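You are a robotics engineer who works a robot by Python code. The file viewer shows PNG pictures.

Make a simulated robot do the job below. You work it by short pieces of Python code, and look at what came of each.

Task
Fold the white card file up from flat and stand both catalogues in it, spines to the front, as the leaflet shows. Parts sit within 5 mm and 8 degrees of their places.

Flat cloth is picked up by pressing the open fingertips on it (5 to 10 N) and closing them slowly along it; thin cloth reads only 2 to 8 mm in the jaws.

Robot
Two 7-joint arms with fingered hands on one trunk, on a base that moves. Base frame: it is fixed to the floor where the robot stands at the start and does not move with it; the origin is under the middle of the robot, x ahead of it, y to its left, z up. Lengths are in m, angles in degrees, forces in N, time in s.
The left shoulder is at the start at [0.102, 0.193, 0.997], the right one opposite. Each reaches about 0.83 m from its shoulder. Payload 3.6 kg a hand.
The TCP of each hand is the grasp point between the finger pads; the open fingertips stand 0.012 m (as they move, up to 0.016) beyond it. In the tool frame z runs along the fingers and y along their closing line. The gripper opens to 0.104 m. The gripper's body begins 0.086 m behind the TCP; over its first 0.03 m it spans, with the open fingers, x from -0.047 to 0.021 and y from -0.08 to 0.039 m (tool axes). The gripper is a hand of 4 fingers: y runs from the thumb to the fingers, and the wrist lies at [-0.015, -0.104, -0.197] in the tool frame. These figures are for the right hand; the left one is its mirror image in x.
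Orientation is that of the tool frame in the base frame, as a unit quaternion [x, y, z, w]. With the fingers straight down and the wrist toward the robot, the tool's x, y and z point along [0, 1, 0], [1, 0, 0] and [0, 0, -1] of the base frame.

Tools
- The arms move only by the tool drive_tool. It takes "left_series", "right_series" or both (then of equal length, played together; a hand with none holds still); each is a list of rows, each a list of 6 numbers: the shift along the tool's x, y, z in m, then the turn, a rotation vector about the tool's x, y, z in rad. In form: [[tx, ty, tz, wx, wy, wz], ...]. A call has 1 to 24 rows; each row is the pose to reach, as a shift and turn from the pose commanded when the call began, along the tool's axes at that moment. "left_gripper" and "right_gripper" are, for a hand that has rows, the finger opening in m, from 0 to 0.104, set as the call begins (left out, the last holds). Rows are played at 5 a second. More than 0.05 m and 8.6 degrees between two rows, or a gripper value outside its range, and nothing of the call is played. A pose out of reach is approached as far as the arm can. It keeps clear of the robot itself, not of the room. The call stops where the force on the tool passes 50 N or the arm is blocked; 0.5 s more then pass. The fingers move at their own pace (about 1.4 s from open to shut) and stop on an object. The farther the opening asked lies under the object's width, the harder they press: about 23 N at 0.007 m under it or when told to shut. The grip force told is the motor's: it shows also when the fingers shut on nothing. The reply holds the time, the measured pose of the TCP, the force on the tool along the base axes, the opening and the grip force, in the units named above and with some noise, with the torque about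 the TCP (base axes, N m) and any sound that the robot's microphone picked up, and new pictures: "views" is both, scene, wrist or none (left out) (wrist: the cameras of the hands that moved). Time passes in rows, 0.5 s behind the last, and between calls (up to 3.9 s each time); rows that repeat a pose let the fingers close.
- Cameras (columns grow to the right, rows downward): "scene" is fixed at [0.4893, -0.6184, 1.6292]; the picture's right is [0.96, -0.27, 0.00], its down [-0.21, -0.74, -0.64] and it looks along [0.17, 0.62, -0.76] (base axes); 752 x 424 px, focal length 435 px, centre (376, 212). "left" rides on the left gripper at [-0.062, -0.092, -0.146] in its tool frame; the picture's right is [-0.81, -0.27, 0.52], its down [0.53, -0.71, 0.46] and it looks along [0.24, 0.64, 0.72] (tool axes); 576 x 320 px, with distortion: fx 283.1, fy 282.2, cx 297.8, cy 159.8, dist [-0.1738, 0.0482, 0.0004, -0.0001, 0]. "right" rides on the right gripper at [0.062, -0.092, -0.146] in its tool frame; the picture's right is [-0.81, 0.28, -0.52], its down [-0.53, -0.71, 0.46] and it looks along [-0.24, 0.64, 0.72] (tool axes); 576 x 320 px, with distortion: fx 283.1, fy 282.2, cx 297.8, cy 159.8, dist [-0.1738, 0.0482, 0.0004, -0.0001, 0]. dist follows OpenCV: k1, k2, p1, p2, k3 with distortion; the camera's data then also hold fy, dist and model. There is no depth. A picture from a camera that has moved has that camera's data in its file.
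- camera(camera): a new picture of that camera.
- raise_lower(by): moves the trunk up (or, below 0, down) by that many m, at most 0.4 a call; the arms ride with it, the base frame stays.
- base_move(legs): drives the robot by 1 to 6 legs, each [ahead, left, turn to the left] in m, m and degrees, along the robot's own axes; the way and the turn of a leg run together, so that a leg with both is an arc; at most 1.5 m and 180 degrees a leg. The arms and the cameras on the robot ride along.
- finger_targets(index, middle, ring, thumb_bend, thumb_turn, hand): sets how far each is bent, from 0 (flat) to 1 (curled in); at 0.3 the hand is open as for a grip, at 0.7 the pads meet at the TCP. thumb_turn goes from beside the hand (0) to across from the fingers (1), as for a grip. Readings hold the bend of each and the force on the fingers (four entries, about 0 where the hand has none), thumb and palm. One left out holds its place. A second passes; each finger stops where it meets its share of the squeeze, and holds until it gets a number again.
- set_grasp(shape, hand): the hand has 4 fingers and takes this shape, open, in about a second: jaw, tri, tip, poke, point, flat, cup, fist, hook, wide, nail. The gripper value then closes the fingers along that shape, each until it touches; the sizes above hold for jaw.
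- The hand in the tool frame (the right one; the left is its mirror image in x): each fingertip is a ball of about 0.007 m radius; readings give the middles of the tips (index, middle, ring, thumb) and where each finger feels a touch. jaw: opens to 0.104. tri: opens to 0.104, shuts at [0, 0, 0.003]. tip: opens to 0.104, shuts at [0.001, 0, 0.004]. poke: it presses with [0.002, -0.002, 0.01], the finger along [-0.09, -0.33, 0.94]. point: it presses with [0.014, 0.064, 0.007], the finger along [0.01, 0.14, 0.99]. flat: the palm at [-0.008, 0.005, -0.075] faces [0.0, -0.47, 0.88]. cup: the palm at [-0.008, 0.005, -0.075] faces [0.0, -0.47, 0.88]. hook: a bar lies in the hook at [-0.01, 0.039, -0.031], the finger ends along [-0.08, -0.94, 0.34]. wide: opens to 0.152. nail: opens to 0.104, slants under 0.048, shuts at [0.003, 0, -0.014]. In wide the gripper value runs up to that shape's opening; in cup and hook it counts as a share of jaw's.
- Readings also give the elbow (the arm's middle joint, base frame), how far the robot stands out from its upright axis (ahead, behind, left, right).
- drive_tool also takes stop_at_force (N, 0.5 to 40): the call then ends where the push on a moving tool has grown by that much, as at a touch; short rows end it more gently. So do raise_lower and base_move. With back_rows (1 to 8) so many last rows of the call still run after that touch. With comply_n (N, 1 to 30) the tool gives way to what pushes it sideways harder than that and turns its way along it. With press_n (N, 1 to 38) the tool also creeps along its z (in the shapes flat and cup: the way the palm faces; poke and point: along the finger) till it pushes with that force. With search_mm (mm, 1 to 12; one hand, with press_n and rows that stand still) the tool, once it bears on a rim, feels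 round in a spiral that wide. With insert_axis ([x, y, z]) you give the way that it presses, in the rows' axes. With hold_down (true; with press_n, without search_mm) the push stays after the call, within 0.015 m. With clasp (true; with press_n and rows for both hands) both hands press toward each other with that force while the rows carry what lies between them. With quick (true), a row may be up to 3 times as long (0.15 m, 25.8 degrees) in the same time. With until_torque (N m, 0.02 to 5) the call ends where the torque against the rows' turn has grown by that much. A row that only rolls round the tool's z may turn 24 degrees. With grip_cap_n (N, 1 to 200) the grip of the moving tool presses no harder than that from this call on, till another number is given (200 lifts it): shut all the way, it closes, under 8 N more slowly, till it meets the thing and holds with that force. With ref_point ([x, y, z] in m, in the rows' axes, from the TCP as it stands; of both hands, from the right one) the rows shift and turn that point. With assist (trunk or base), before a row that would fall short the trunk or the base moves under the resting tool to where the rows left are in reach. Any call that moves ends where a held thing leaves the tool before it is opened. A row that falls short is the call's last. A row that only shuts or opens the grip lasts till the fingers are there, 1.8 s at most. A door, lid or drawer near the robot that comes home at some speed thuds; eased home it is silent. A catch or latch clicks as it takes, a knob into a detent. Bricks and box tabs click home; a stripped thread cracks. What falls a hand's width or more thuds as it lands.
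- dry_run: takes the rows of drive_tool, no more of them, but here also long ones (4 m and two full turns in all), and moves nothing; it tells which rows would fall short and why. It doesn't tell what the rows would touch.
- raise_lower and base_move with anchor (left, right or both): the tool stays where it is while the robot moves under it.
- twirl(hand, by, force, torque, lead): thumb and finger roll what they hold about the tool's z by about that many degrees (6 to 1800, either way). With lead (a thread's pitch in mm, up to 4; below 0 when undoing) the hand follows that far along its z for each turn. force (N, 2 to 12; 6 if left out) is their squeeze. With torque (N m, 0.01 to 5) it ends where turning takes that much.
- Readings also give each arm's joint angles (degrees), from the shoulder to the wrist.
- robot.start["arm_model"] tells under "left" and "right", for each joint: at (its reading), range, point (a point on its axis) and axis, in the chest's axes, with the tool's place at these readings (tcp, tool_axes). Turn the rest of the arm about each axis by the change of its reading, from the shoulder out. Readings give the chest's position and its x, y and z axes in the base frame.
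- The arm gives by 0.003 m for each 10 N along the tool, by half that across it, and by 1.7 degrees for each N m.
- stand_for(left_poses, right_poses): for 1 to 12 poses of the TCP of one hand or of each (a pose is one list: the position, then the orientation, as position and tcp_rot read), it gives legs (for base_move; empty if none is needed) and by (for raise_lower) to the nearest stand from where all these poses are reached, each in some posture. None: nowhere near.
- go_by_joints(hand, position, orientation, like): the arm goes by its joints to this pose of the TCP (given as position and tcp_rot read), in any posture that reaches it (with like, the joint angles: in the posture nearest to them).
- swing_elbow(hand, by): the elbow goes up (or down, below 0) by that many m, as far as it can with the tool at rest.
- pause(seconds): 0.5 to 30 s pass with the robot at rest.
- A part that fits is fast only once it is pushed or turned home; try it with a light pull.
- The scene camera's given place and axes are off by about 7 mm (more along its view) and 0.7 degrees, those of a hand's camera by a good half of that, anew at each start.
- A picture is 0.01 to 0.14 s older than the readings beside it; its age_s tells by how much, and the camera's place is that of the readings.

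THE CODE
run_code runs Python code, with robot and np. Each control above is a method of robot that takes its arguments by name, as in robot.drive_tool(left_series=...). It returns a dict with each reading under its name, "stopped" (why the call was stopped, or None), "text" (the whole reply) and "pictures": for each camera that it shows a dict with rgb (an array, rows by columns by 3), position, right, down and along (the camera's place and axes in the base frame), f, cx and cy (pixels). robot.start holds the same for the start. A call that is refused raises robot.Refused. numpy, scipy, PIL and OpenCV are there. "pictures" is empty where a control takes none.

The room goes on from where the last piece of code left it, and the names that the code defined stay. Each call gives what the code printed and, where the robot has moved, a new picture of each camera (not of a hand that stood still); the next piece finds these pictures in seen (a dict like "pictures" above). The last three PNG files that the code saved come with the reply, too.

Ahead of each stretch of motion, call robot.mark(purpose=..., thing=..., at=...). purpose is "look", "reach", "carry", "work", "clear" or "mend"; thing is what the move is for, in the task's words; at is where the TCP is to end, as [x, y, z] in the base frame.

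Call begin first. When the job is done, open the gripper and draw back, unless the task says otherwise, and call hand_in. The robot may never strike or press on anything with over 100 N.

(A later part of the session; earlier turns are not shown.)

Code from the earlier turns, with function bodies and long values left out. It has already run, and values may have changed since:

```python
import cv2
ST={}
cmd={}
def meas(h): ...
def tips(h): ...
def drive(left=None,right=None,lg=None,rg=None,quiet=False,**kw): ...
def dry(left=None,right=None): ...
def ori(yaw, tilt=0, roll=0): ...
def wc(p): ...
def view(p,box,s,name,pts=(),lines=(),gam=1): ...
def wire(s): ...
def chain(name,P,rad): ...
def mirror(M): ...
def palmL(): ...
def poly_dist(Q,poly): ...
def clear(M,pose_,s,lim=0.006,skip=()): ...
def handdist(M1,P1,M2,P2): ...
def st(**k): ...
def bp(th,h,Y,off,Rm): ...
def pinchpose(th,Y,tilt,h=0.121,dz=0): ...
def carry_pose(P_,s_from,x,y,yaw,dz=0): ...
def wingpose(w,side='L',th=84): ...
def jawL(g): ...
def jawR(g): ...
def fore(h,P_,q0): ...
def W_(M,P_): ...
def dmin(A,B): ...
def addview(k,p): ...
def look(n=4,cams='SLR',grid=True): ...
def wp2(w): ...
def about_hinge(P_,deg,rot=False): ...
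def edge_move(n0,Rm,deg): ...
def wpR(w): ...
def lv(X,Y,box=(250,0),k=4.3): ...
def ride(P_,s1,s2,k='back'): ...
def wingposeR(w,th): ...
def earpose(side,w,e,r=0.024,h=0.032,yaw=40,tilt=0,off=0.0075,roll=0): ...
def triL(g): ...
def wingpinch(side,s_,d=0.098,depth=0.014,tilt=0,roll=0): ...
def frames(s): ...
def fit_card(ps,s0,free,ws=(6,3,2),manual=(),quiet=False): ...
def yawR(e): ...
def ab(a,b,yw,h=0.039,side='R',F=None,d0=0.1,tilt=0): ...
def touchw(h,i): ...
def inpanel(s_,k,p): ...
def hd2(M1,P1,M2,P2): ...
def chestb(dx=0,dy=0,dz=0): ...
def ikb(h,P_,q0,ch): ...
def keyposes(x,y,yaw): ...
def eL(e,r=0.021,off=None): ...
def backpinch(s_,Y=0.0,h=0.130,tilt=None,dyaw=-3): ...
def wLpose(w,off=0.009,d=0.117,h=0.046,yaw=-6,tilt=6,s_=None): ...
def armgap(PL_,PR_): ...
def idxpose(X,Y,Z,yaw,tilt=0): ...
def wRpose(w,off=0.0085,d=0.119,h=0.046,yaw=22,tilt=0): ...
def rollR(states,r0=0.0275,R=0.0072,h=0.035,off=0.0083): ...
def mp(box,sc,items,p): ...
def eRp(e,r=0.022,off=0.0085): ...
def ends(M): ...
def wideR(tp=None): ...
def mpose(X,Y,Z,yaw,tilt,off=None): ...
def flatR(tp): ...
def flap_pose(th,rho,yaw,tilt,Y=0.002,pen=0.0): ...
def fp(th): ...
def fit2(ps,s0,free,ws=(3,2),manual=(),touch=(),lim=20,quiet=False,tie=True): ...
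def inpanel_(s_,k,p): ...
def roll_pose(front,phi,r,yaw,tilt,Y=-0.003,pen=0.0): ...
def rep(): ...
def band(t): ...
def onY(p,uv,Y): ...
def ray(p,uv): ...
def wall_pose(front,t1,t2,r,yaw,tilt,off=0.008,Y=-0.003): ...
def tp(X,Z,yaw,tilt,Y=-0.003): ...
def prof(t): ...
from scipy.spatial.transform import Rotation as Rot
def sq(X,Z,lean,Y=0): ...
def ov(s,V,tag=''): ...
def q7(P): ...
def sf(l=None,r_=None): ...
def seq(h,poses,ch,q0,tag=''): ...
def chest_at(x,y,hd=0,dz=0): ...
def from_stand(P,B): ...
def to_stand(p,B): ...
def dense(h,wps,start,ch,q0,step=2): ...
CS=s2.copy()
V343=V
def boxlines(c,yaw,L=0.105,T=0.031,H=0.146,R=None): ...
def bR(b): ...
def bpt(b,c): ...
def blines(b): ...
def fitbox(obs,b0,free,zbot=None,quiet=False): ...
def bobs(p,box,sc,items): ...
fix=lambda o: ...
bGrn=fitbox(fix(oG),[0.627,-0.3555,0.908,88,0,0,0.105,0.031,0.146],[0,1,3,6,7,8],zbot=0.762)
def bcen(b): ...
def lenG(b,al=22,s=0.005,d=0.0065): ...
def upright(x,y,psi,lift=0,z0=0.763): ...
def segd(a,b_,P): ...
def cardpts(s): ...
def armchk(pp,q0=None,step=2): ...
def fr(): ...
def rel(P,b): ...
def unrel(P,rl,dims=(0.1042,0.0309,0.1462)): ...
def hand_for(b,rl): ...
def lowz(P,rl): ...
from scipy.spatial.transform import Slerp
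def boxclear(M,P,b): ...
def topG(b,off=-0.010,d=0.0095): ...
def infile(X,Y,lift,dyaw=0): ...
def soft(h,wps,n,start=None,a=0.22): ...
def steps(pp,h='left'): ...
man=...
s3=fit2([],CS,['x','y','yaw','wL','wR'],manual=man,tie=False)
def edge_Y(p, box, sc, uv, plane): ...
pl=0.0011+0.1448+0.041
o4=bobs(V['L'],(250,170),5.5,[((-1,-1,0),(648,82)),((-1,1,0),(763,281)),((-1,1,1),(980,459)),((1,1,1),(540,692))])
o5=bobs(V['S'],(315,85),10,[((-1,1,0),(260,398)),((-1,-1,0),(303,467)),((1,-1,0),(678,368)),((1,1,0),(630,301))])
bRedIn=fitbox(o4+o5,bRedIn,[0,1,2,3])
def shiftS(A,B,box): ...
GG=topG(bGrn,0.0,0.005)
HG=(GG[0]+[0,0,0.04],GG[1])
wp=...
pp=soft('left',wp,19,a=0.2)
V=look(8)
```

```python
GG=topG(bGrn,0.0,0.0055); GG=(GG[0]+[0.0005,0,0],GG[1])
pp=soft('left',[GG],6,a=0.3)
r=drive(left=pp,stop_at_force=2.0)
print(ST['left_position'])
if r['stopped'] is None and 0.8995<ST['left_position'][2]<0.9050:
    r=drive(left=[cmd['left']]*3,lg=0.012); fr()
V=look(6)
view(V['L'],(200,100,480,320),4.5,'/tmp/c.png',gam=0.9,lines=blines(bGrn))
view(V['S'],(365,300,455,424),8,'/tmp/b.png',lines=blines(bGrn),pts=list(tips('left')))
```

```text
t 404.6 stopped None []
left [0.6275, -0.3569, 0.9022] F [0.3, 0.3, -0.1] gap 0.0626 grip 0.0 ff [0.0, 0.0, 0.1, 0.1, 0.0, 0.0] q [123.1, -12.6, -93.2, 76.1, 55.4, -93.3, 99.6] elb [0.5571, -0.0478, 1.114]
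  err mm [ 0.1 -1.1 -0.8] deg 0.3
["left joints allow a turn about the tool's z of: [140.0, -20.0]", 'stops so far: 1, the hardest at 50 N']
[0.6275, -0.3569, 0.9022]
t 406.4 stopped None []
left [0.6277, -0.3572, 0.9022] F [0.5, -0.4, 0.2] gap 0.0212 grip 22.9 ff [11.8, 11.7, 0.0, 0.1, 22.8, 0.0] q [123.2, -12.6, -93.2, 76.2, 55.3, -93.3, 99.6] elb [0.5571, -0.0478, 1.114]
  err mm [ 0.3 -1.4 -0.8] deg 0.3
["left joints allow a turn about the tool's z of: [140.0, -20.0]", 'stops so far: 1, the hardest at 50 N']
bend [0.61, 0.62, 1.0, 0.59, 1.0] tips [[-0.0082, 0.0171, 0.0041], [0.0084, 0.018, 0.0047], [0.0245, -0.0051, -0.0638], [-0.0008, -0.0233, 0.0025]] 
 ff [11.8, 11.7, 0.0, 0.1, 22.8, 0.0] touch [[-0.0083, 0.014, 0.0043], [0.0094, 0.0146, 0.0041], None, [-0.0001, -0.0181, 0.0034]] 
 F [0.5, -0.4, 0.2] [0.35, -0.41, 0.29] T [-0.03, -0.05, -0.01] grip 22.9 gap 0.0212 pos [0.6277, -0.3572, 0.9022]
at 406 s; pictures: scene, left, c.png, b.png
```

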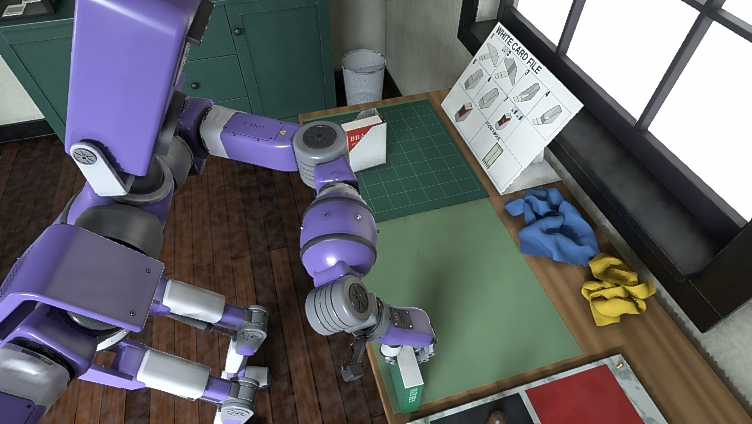

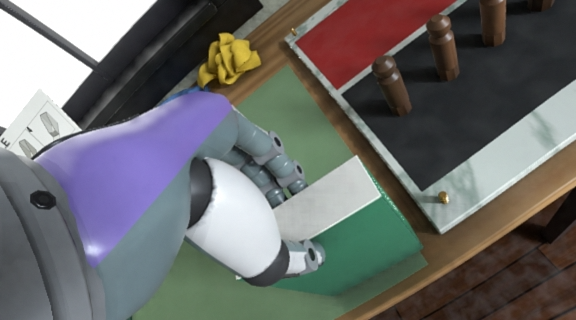

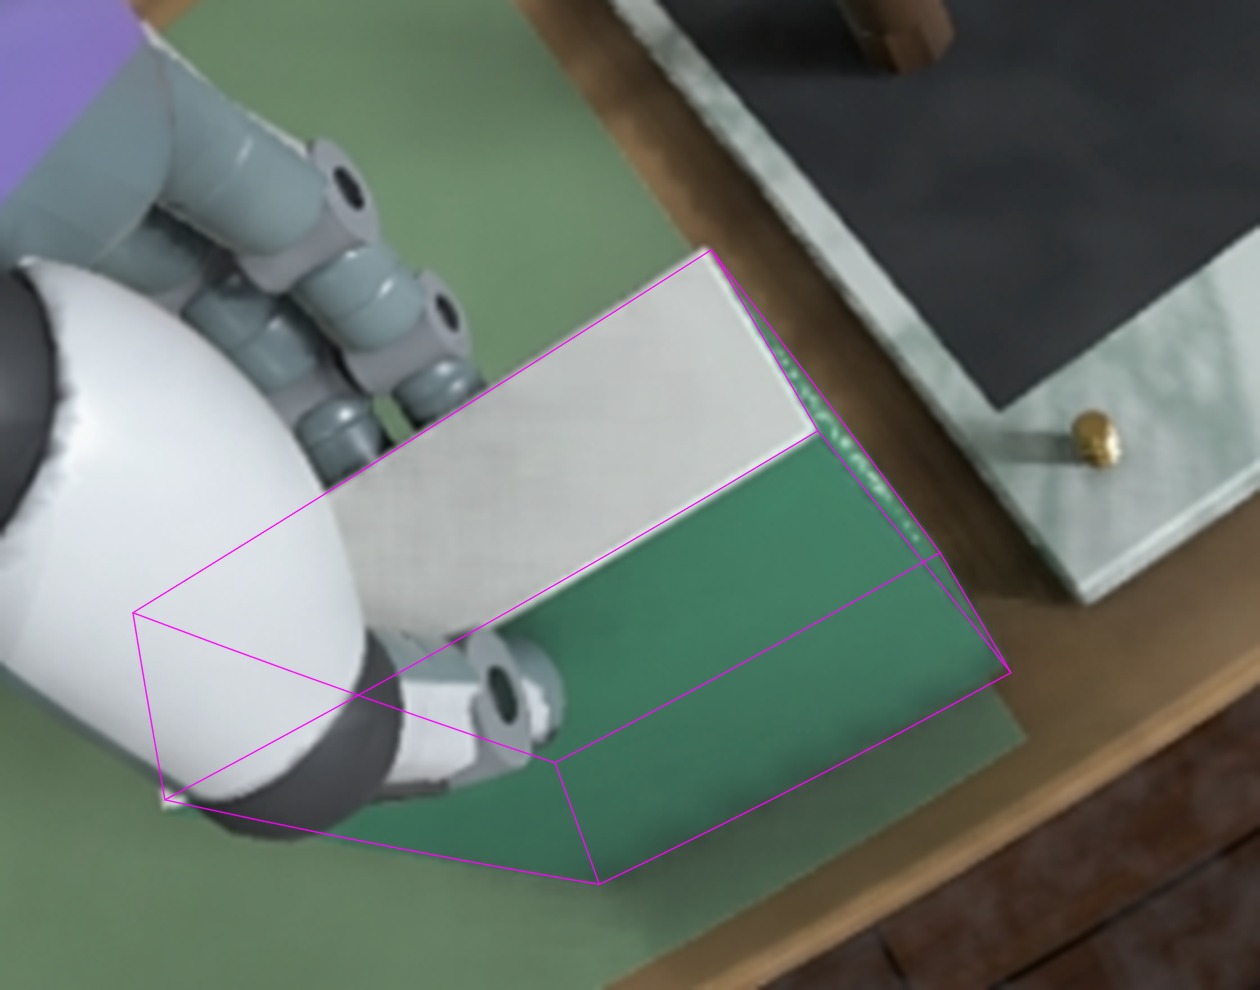

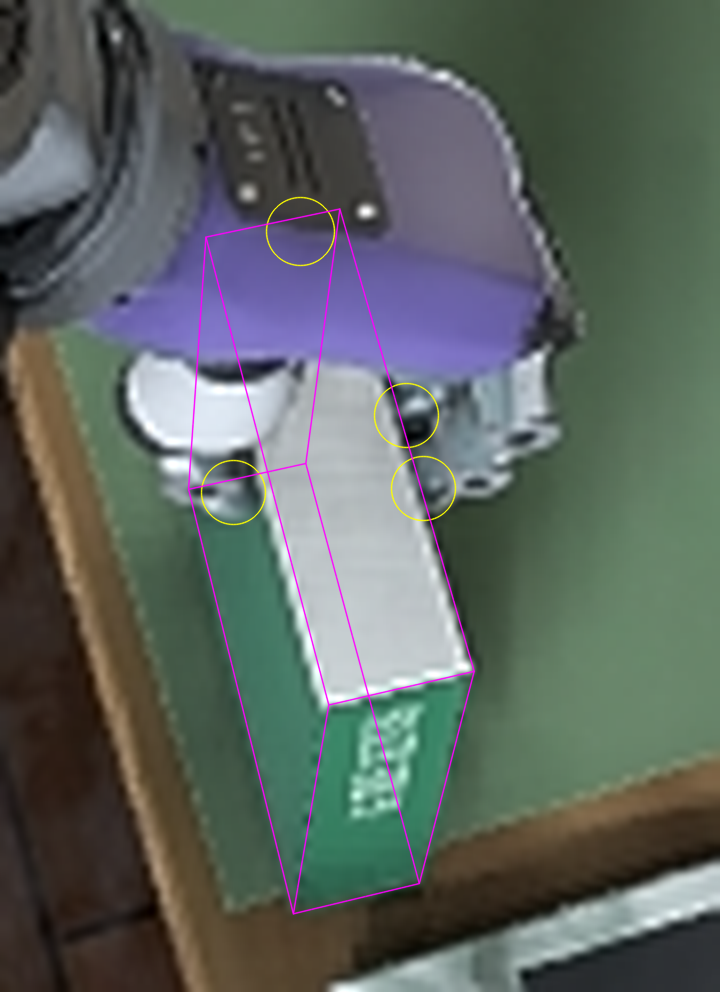

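```python
RLg=rel(meas('left'),bGrn)
p0,R0=cmd['left']
robot.mark(purpose='carry',thing='green catalogue',at=hand_for(infile(-0.064,0.0149,0.017),RLg)[0].round(4).tolist())
pp=soft('left',[(p0+[0,0,0.008],R0),(p0+[0.004,0.003,0.022],R0)],4,a=0.35)
r=drive(left=pp); fr()
V=look(8); bb=unrel(meas('left'),RLg)
view(V['L'],(200,100,480,320),4.5,'/tmp/c.png',gam=0.8)
view(V['S'],(365,300,455,424),8,'/tmp/b.png')
view(V['L'],(200,100,480,320),4.5,'/tmp/a.png',gam=0.8,lines=blines(bb))
```

```text
t 407.5 stopped None []
left [0.6301, -0.3532, 0.9239] F [-0.2, 0.4, -3.4] gap 0.0202 grip 23.0 ff [11.6, 11.5, 0.0, 0.0, 23.1, 0.0] q [125.0, -11.7, -91.0, 76.7, 56.6, -94.9, 98.1] elb [0.5616, -0.0455, 1.1241]
  err mm [-1.3 -0.4 -1.1] deg 0.3
["left joints allow a turn about the tool's z of: [140.0, -20.0]", 'stops so far: 1, the hardest at 50 N']
bend [0.61, 0.61, 1.0, 0.59, 1.0] tips [[-0.0082, 0.0171, 0.0041], [0.0099, 0.0177, 0.0039], [0.0254, -0.0056, -0.0662], [-0.0008, -0.0233, 0.0025]] 
 ff [11.6, 11.5, 0.0, 0.0, 23.1, 0.0] touch [[-0.0082, 0.0139, 0.0043], [0.0084, 0.0138, 0.0039], None, [-0.0006, -0.0177, 0.0027]] 
 F [-0.2, 0.4, -3.4] [0.35, -0.41, 0.29] T [0.0, -0.02, 0.0] grip 23.0 gap 0.0202 pos [0.6301, -0.3532, 0.9239]
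at 408 s; pictures: scene, left, c.png, b.png, a.png
```

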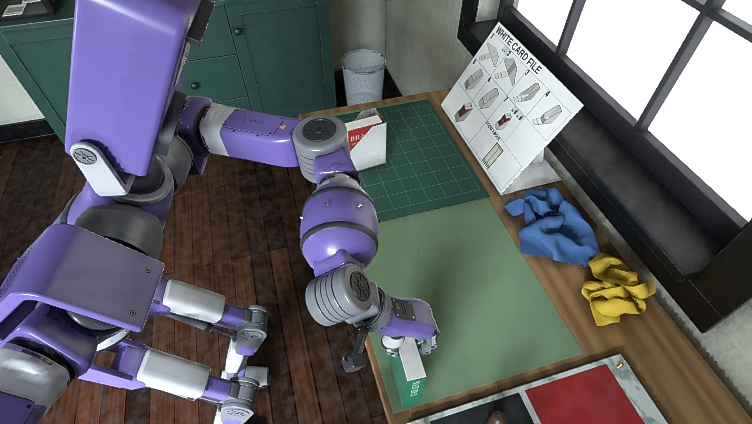

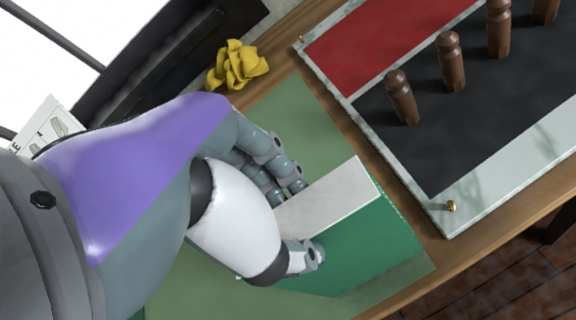

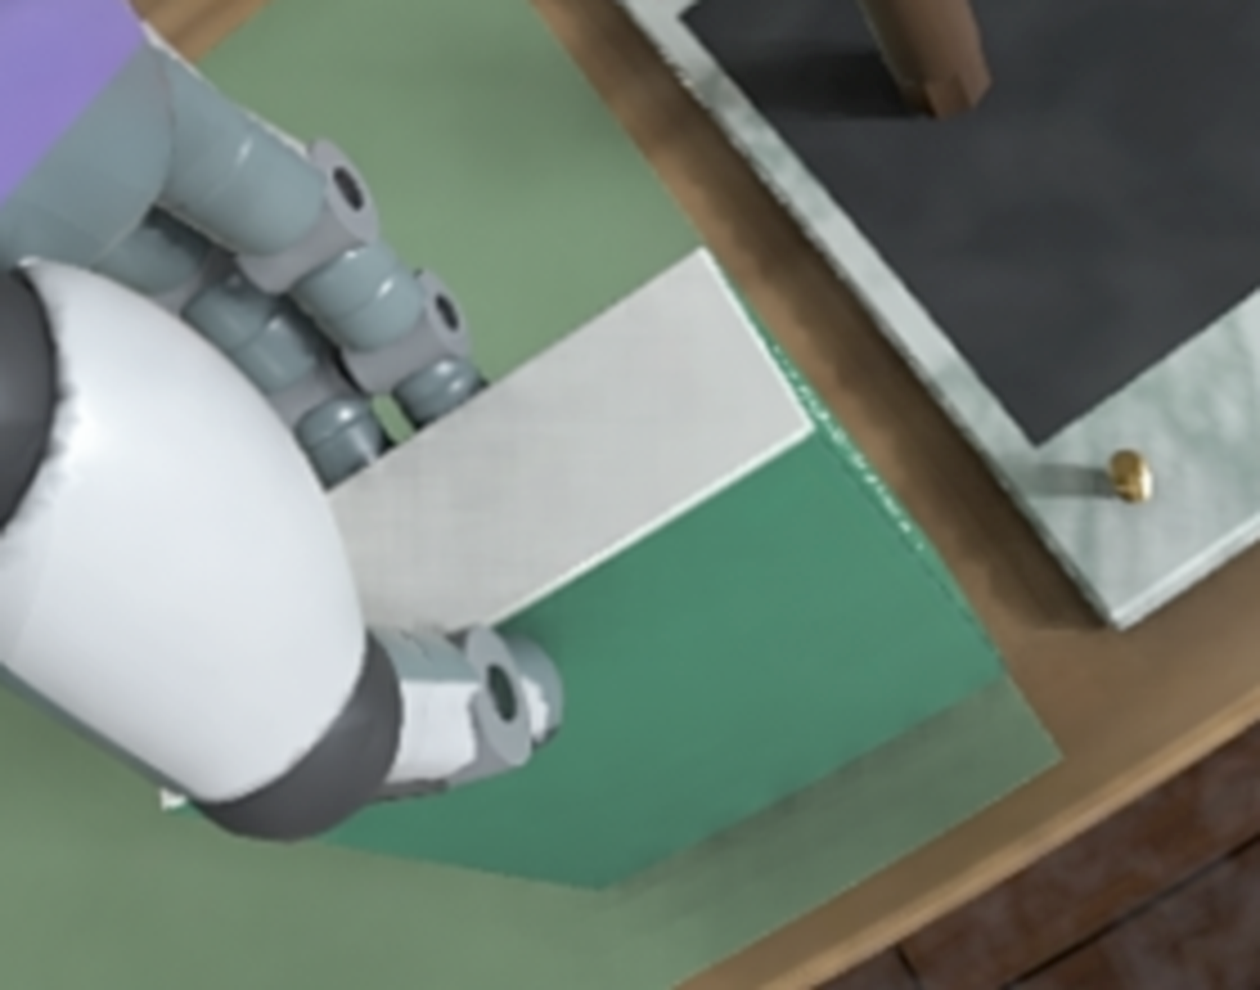

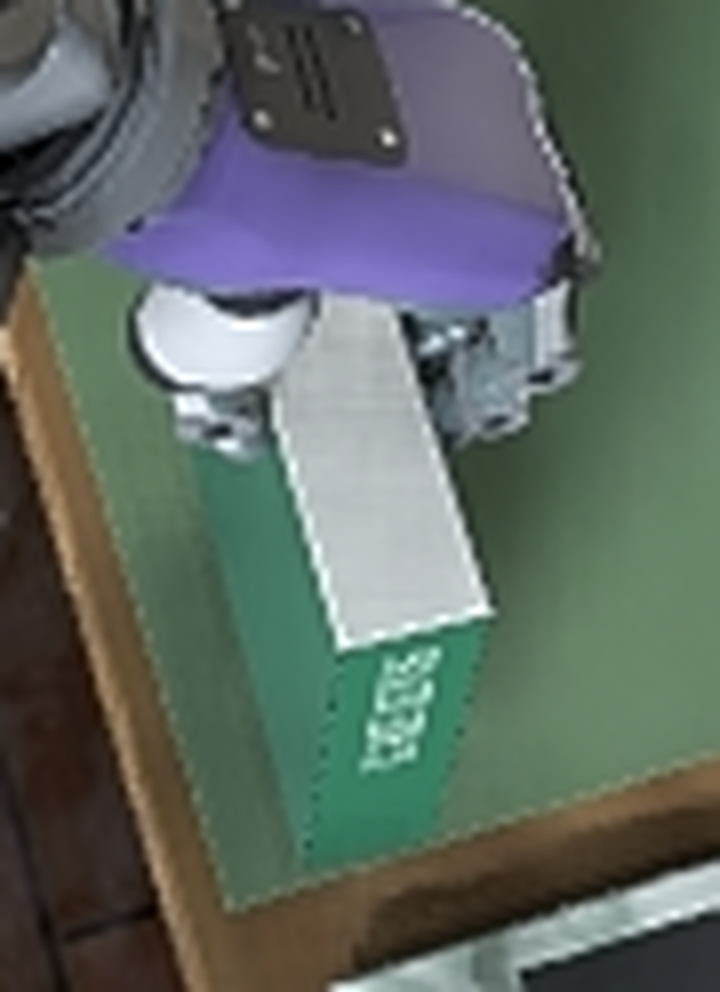

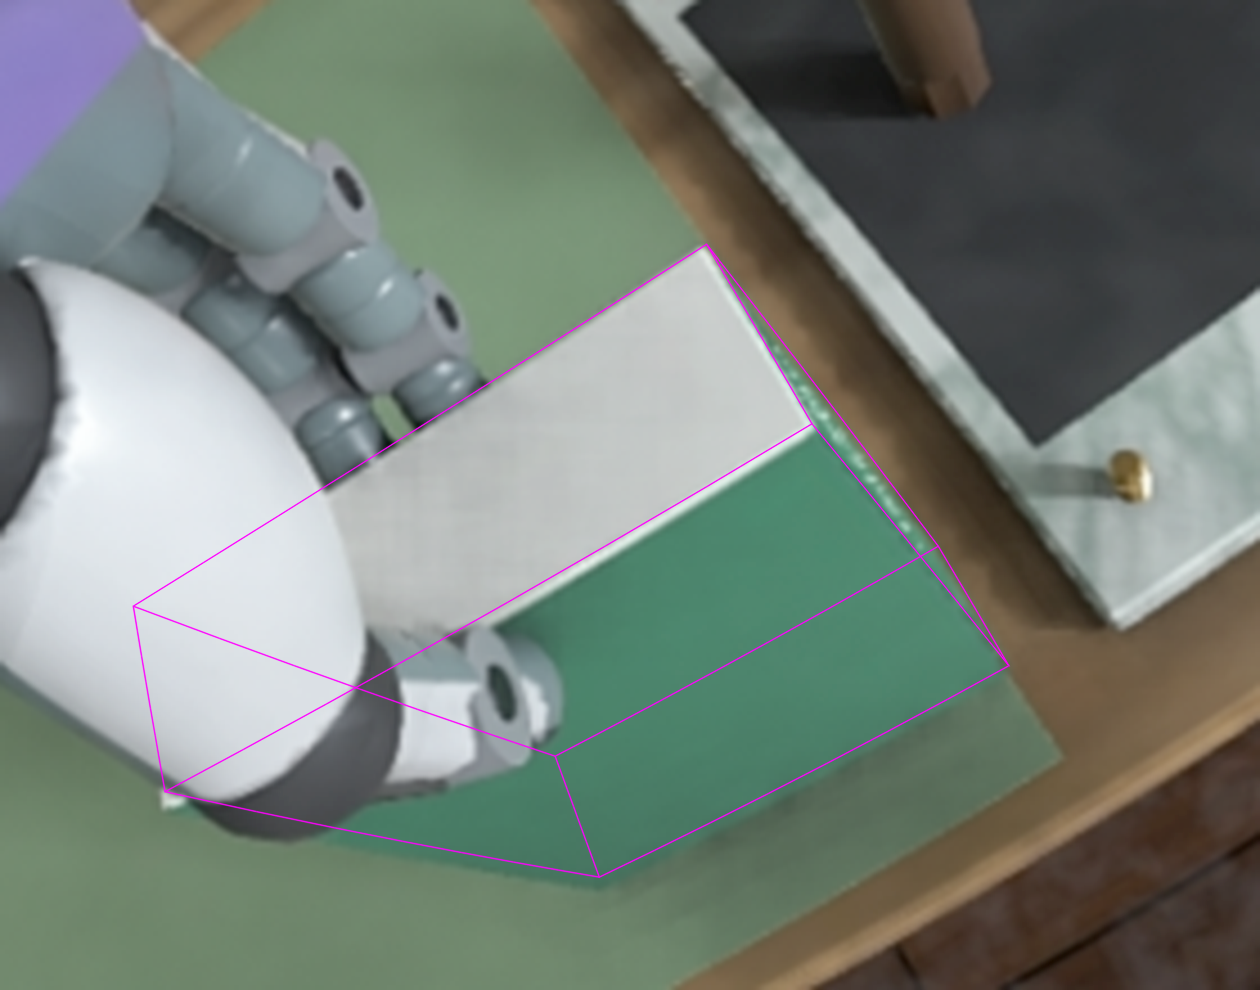

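```python
def camR(p): return np.c_[p['right'],p['down'],p['along']]
def tool_mean(n=8):
    ps=[];qs=[]
    for i in range(n):
        o=robot.camera(camera='left')
        if 'left_position' not in o: return None
        ps.append(o['left_position']); qs.append(o['left_tcp_rot'])
    return np.mean(ps,0),Rot.from_quat(qs).mean().as_matrix(),np.std(ps,0)
tm=tool_mean(); print(None if tm is None else (tm[0].round(4),tm[2].round(4)), meas('left')[0])
cs=[robot.camera(camera='left')['pictures']['left'] for i in range(6)]
print(np.array([c_['position'] for c_ in cs]).round(4), np.round(V['L']['position'],4), type(V['L']['raw']))
o4=bobs(V['L'],(200,100),4.5,[((-1,-1,0),(704,246)),((-1,1,0),(815,428)),((1,1,0),(165,810)),((-1,1,1),(1006,672)),((1,1,1),(600,890))])
o5=bobs(V['S'],(365,300),8,[((-1,1,0),(338,650)),((-1,-1,0),(492,614)),((-1,1,1),(304,870)),((-1,-1,1),(432,840))])
g1=fitbox(o4+o5,bb,[0,1,2,3,4,5]); g2=fitbox(o4,bb,[0,1,2,3,4,5]); g3=fitbox(o4,bb,[0,1,2,3,4,5,7]); print(bb.round(4))
for g_ in (g1,g2):
    rl=rel(meas('left'),g_); print(rl[0].round(4),Rot.from_matrix(rl[1]@RLg[1].T).as_rotvec(degrees=True).round(2))
```

```text
None [ 0.6301 -0.3532  0.9239]
[[ 0.5335 -0.4092  1.0708]
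 [ 0.5335 -0.4092  1.0708]
 [ 0.5335 -0.4092  1.0708]
 [ 0.5335 -0.4092  1.0708]
 [ 0.5335 -0.4092  1.0708]
 [ 0.5335 -0.4092  1.0708]] [ 0.5404 -0.41    1.0709] <class 'numpy.ndarray'>
box [ 0.6276 -0.3517  0.9307] [ 8.854e+01 -2.300e-01  6.000e-02] [104.2  30.9 146.2] res [ 0.2  0.4  0.1 -0.6  0.3 -0.2  0.3 -0.8  0.  -0.1 -0.1 -0.4 -0.9 -0.6
 -0.7 -0.7 -0.8 -1.1]
box [ 0.6274 -0.3516  0.9309] [88.47 -0.28  0.12] [104.2  30.9 146.2] res [ 0.1  0.6 -0.  -0.3 -0.1 -0.1  0.2 -0.3 -0.2  0.1]
box [ 0.6278 -0.3516  0.9306] [88.39 -0.32  0.12] [104.2  31.6 146.2] res [-0.2  0.1  0.1  0.   0.  -0.1  0.2 -0.2 -0.2  0.1]
[ 6.29300e-01 -3.51800e-01  9.30200e-01  8.72214e+01  8.27000e-02
  7.92000e-02  1.04200e-01  3.09000e-02  1.46200e-01]
[ 0.0014 -0.0026 -0.0068] [-0.01  0.32 -1.32]
[ 0.0015 -0.0028 -0.007 ] [ 0.05  0.37 -1.24]
at 408 s; pictures: none, as the robot has not moved
```

```python
RLg=rel(meas('left'),(g1+g2)/2); RLg=(RLg[0]+np.array([0,0.0004,0]),RLg[1])
Hh=hand_for(infile(-0.064,0.0156,0.163,-0.25),RLg); p0,R0=cmd['left']
S_=Slerp([0,1],Rot.from_matrix([R0,Hh[1]]))
wp=[(np.array([0.650,-0.26,0.965]),S_(0.10).as_matrix()),(np.array([0.682,-0.10,1.015]),S_(0.36).as_matrix()),(np.array([0.70,0.06,1.056]),S_(0.64).as_matrix()),(np.array([0.70,0.17,Hh[0][2]+0.002]),S_(0.83).as_matrix()),Hh]
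pp=soft('left',wp,24,a=0.22); print(steps(pp),[(round(float(P[0][1]),3),round(float(lowz(P,RLg)),3)) for P in pp]); armchk(pp,step=4); dry(left=pp)
```

```text
(np.float64(0.0375), np.float64(5.1)) [(-0.35, 0.787), (-0.341, 0.791), (-0.325, 0.798), (-0.304, 0.808), (-0.275, 0.82), (-0.242, 0.832), (-0.209, 0.843), (-0.174, 0.854), (-0.14, 0.864), (-0.106, 0.874), (-0.071, 0.884), (-0.037, 0.894), (-0.002, 0.903), (0.034, 0.911), (0.069, 0.918), (0.104, 0.925), (0.141, 0.93), (0.177, 0.932), (0.212, 0.932), (0.244, 0.931), (0.268, 0.931), (0.285, 0.93), (0.296, 0.93), (0.299, 0.93)]
0 [ 0.632 -0.35   0.926] [125. -11. -91.  78.  57. -95.  98.] 0.0 elb [ 0.56 -0.04  1.13] wr [ 0.53 -0.33  1.12] file-forearm 0.403 reach 0.504
4 [ 0.647 -0.275  0.959] [128.   6. -88.  97.  59. -95.  93.] 0.0 elb [0.59 0.04 1.14] wr [ 0.55 -0.24  1.16] file-forearm 0.343 reach 0.442
8 [ 0.675 -0.14   1.004] [130.  36. -82. 116.  67. -85.  68.] 0.0 elb [0.59 0.21 1.15] wr [ 0.59 -0.08  1.2 ] file-forearm 0.284 reach 0.367
12 [ 0.696 -0.002  1.042] [129.  62. -73. 116.  88. -75.  25.] 0.0 elb [0.52 0.33 1.14] wr [0.63 0.08 1.24] file-forearm 0.304 reach 0.367
16 [0.7   0.141 1.069] [127.  77. -67. 100. 112. -84. -23.] 0.0 elb [0.46 0.38 1.13] wr [0.67 0.24 1.27] file-forearm 0.327 reach 0.429
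20 [0.699 0.268 1.07 ] [ 127.   80.  -66.   77.  119. -102.  -57.] 0.0 elb [0.44 0.39 1.13] wr [0.7  0.37 1.27] file-forearm 0.33 reach 0.505
23 [0.699 0.299 1.069] [ 128.   79.  -65.   70.  118. -107.  -65.] 0.0 elb [0.45 0.39 1.13] wr [0.7  0.4  1.27] file-forearm 0.331 reach 0.525
every row is in reach
left fingertips at the last pose, as now bent (base frame): [[0.693, 0.28, 1.065], [0.711, 0.282, 1.065], [0.723, 0.307, 1.134], [0.696, 0.322, 1.065]]
at 408 s; pictures: scene
```

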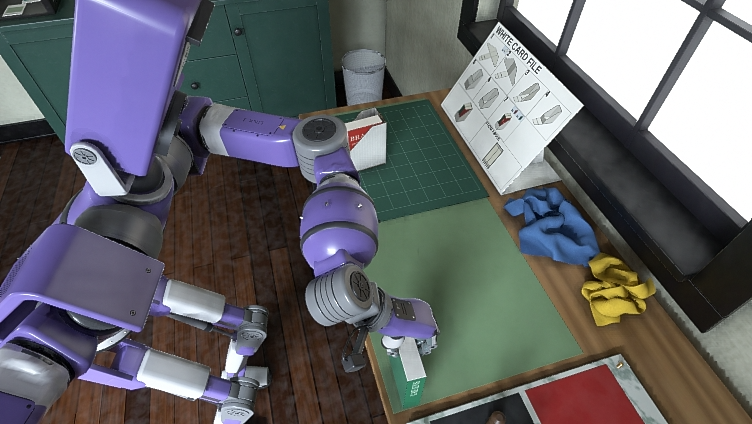

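```python
r=drive(left=pp); fr()
V=look(10); bb=unrel(meas('left'),RLg); print((wc(bb[:3])*1000).round(1),bb[3:6].round(2))
CSn=CS.copy(); CSn[:3]=[0.7657,0.2945,8.35]; CSn[4]=91.0; CSn[5]=90.7
view(V['L'],(200,100,500,320),4.2,'/tmp/c.png',gam=0.8,lines=blines(bb)+wire(CSn)+blines(bRedIn))
view(V['S'],(315,45,410,185),8,'/tmp/b.png',lines=blines(bb)+wire(CSn))
view(V['S'],(320,50,400,140),12,'/tmp/a.png')
```

```text
t 412.8 stopped None []
left [0.7, 0.2976, 1.0677] F [0.3, 0.6, -3.6] gap 0.0201 grip 23.2 ff [11.5, 11.5, 0.1, 0.0, 23.0, 0.1] q [128.3, 79.1, -65.6, 70.5, 118.6, -107.1, -64.1] elb [0.4461, 0.3854, 1.1286]
  err mm [ 1.4 -1.4 -1.3] deg 0.1
["left joints allow a turn about the tool's z of: [10.0, -130.0]", 'stops so far: 1, the hardest at 50 N']
bend [0.61, 0.61, 1.0, 0.59, 1.0] tips [[-0.0082, 0.0171, 0.0041], [0.0096, 0.0179, 0.005], [0.0254, -0.0037, -0.0653], [0.0007, -0.0233, 0.0026]] 
 ff [11.5, 11.5, 0.1, 0.0, 23.0, 0.1] touch [[-0.0077, 0.0141, 0.0041], [0.01, 0.0141, 0.0044], None, [0.0004, -0.0183, 0.0028]] 
 F [0.3, 0.6, -3.6] [0.35, -0.41, 0.29] T [-0.01, -0.05, 0.0] grip 23.2 gap 0.0201 pos [0.7, 0.2976, 1.0677]
[-62.8  14.  310. ] [ 8.58 -0.01 -0.12]
at 413 s; pictures: scene, left, c.png, b.png, a.png
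```

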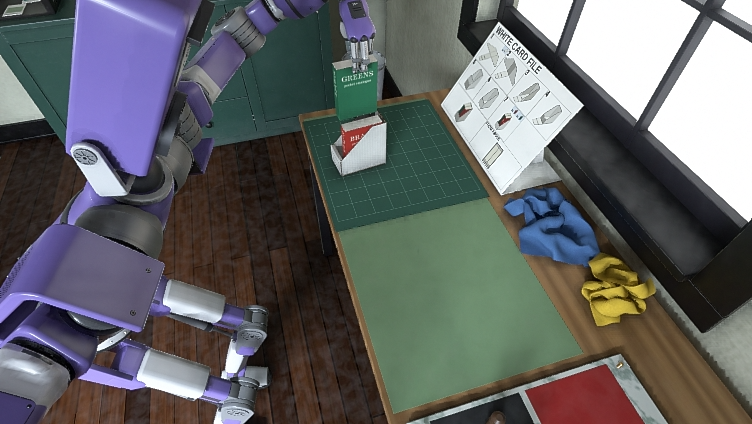

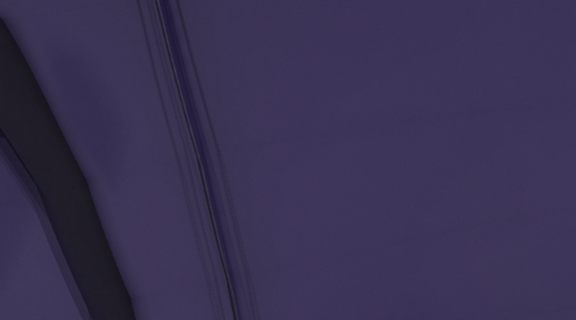

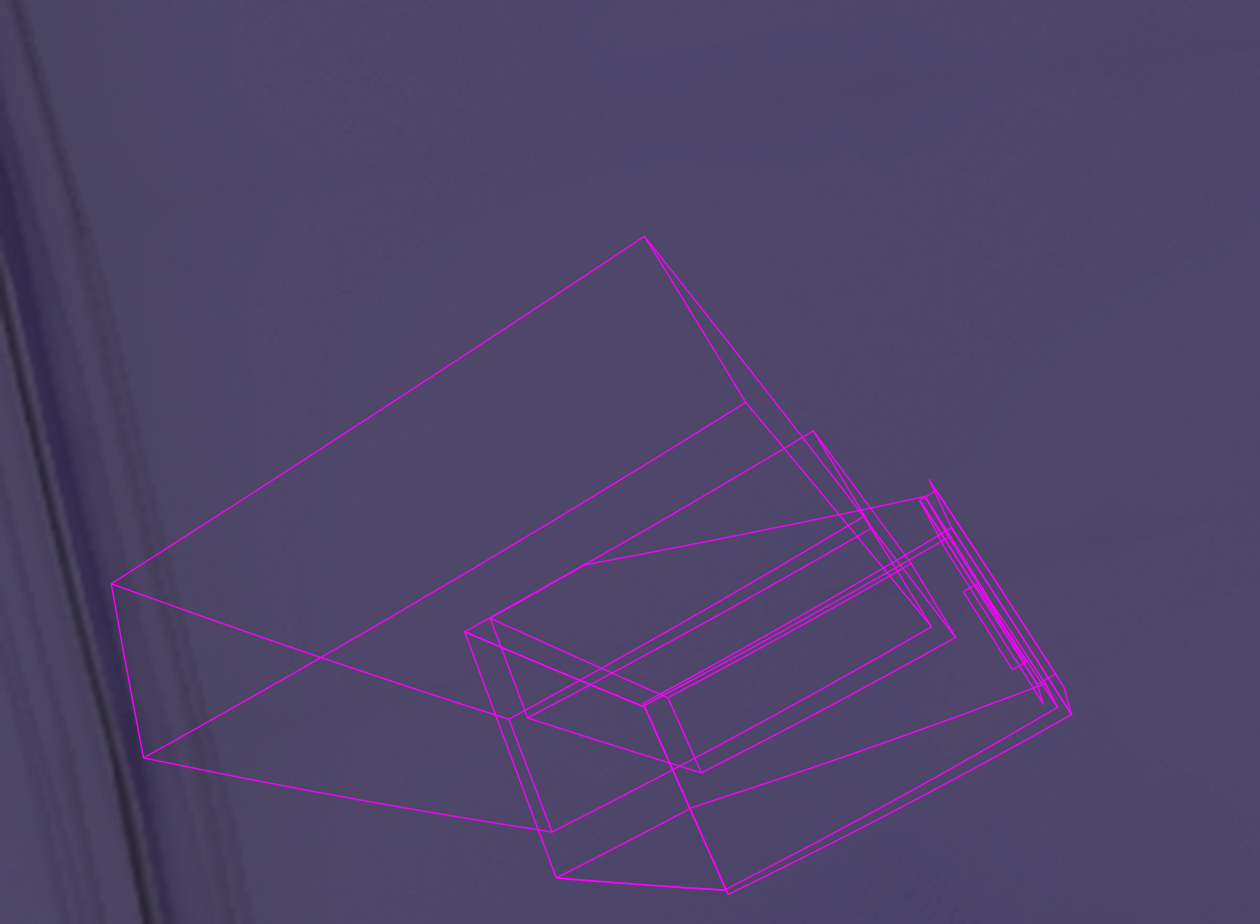

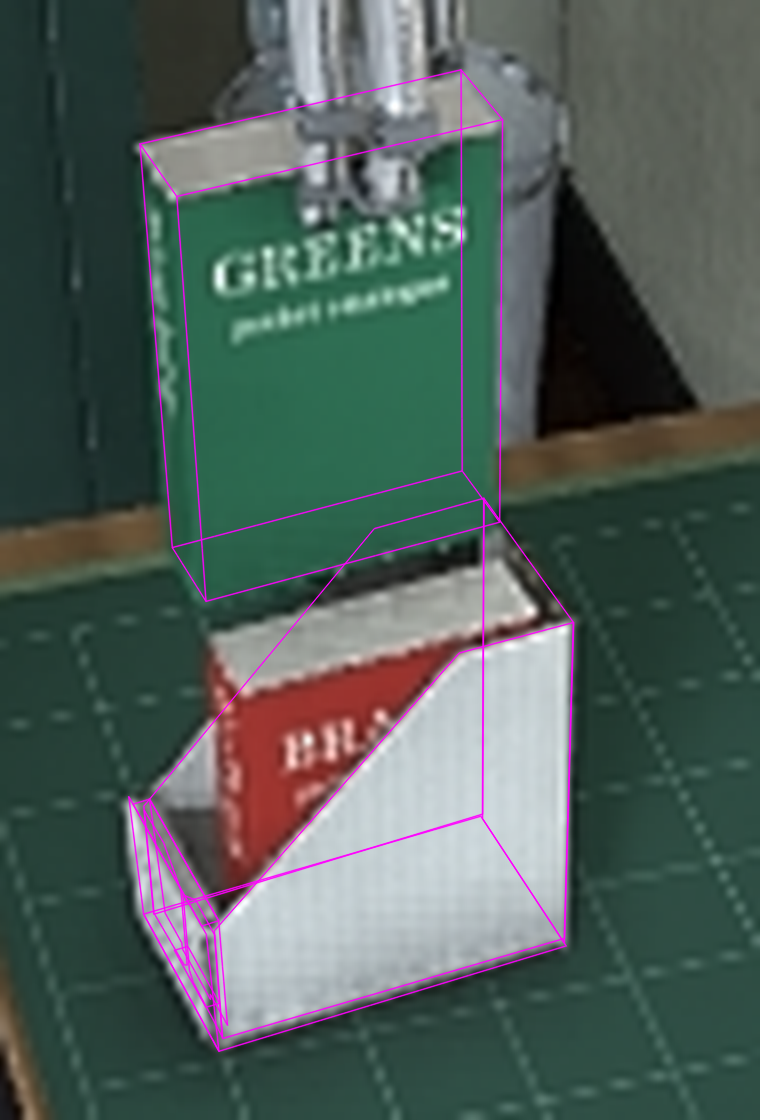

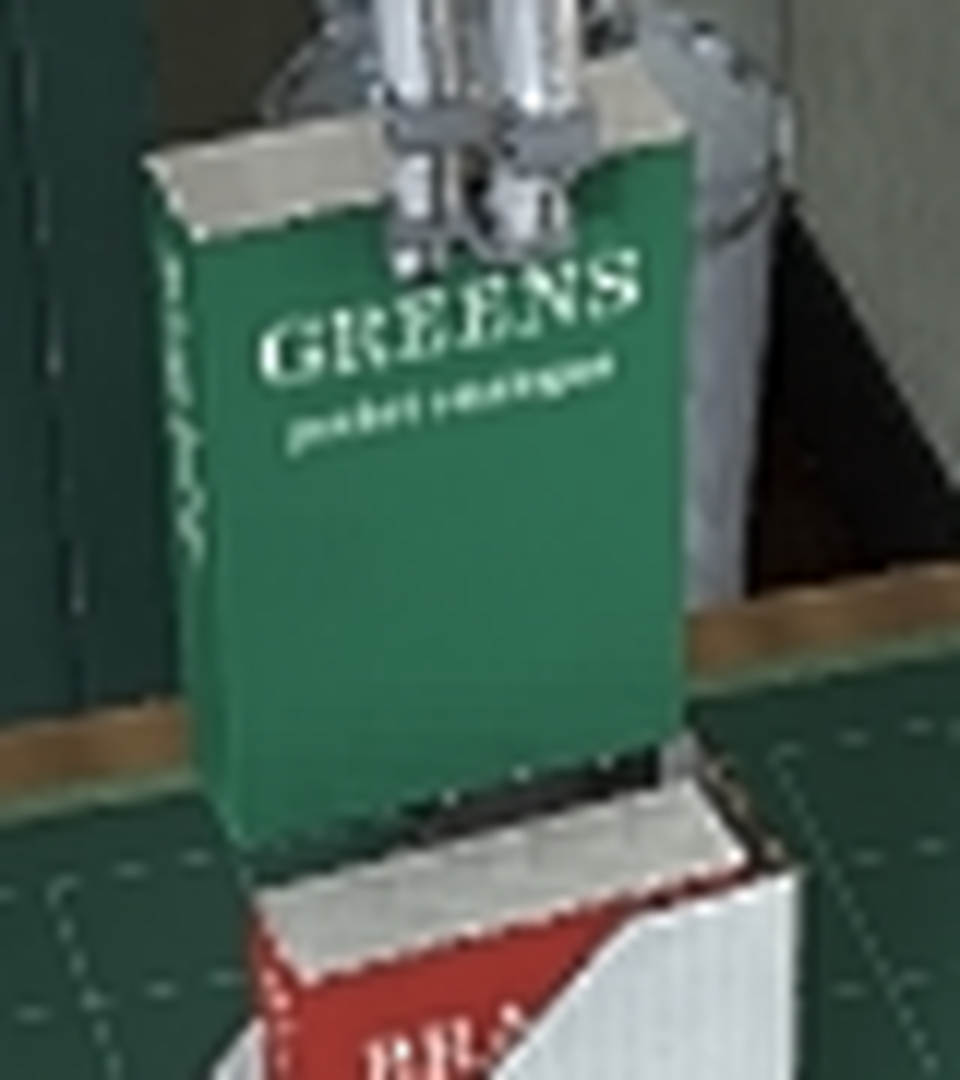

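```python
wp=[hand_for(infile(-0.064,0.0160,0.153,-0.25),RLg),hand_for(infile(-0.064,0.0156,0.135,-0.25),RLg),hand_for(infile(-0.064,0.0152,0.098,-0.25),RLg)]
pp=soft('left',wp,13,a=0.15)
r=drive(left=pp,stop_at_force=2.2); fr()
V=look(10); bb=unrel(meas('left'),RLg); print((wc(bb[:3])*1000).round(1),bb[3:6].round(2))
view(V['L'],(200,100,500,320),4.2,'/tmp/c.png',gam=0.8,lines=blines(bb)+wire(CSn)+blines(bRedIn))
view(V['S'],(315,65,410,185),9,'/tmp/b.png',lines=blines(bb)+wire(CSn))
view(V['L'],(300,140,480,320),6,'/tmp/a.png',gam=0.7)
```

```text
t 416.0 stopped None []
left [0.6995, 0.2982, 1.0043] F [0.1, -0.1, -3.8] gap 0.0201 grip 23.3 ff [11.5, 11.5, 0.0, 0.0, 23.0, 0.0] q [118.6, 84.1, -68.4, 76.3, 121.6, -96.8, -69.5] elb [0.4237, 0.4019, 1.1153]
  err mm [ 0.8 -0.4  0.3] deg 0.1
["left joints allow a turn about the tool's z of: [30.0, -140.0]", 'stops so far: 1, the hardest at 50 N']
bend [0.61, 0.61, 1.0, 0.59, 1.0] tips [[-0.0082, 0.0171, 0.0041], [0.0092, 0.0179, 0.0042], [0.0254, -0.0037, -0.0653], [-0.0003, -0.0241, 0.0019]] 
 ff [11.5, 11.5, 0.0, 0.0, 23.0, 0.0] touch [[-0.0082, 0.014, 0.0037], [0.009, 0.0137, 0.0043], None, [0.0003, -0.019, 0.0033]] 
 F [0.1, -0.1, -3.8] [0.35, -0.41, 0.29] T [0.02, -0.02, -0.01] grip 23.3 gap 0.0201 pos [0.6995, 0.2982, 1.0043]
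[-63.2  14.7 246.6] [ 8.58 -0.01 -0.12]
at 416 s; pictures: scene, left, c.png, b.png, a.png
```

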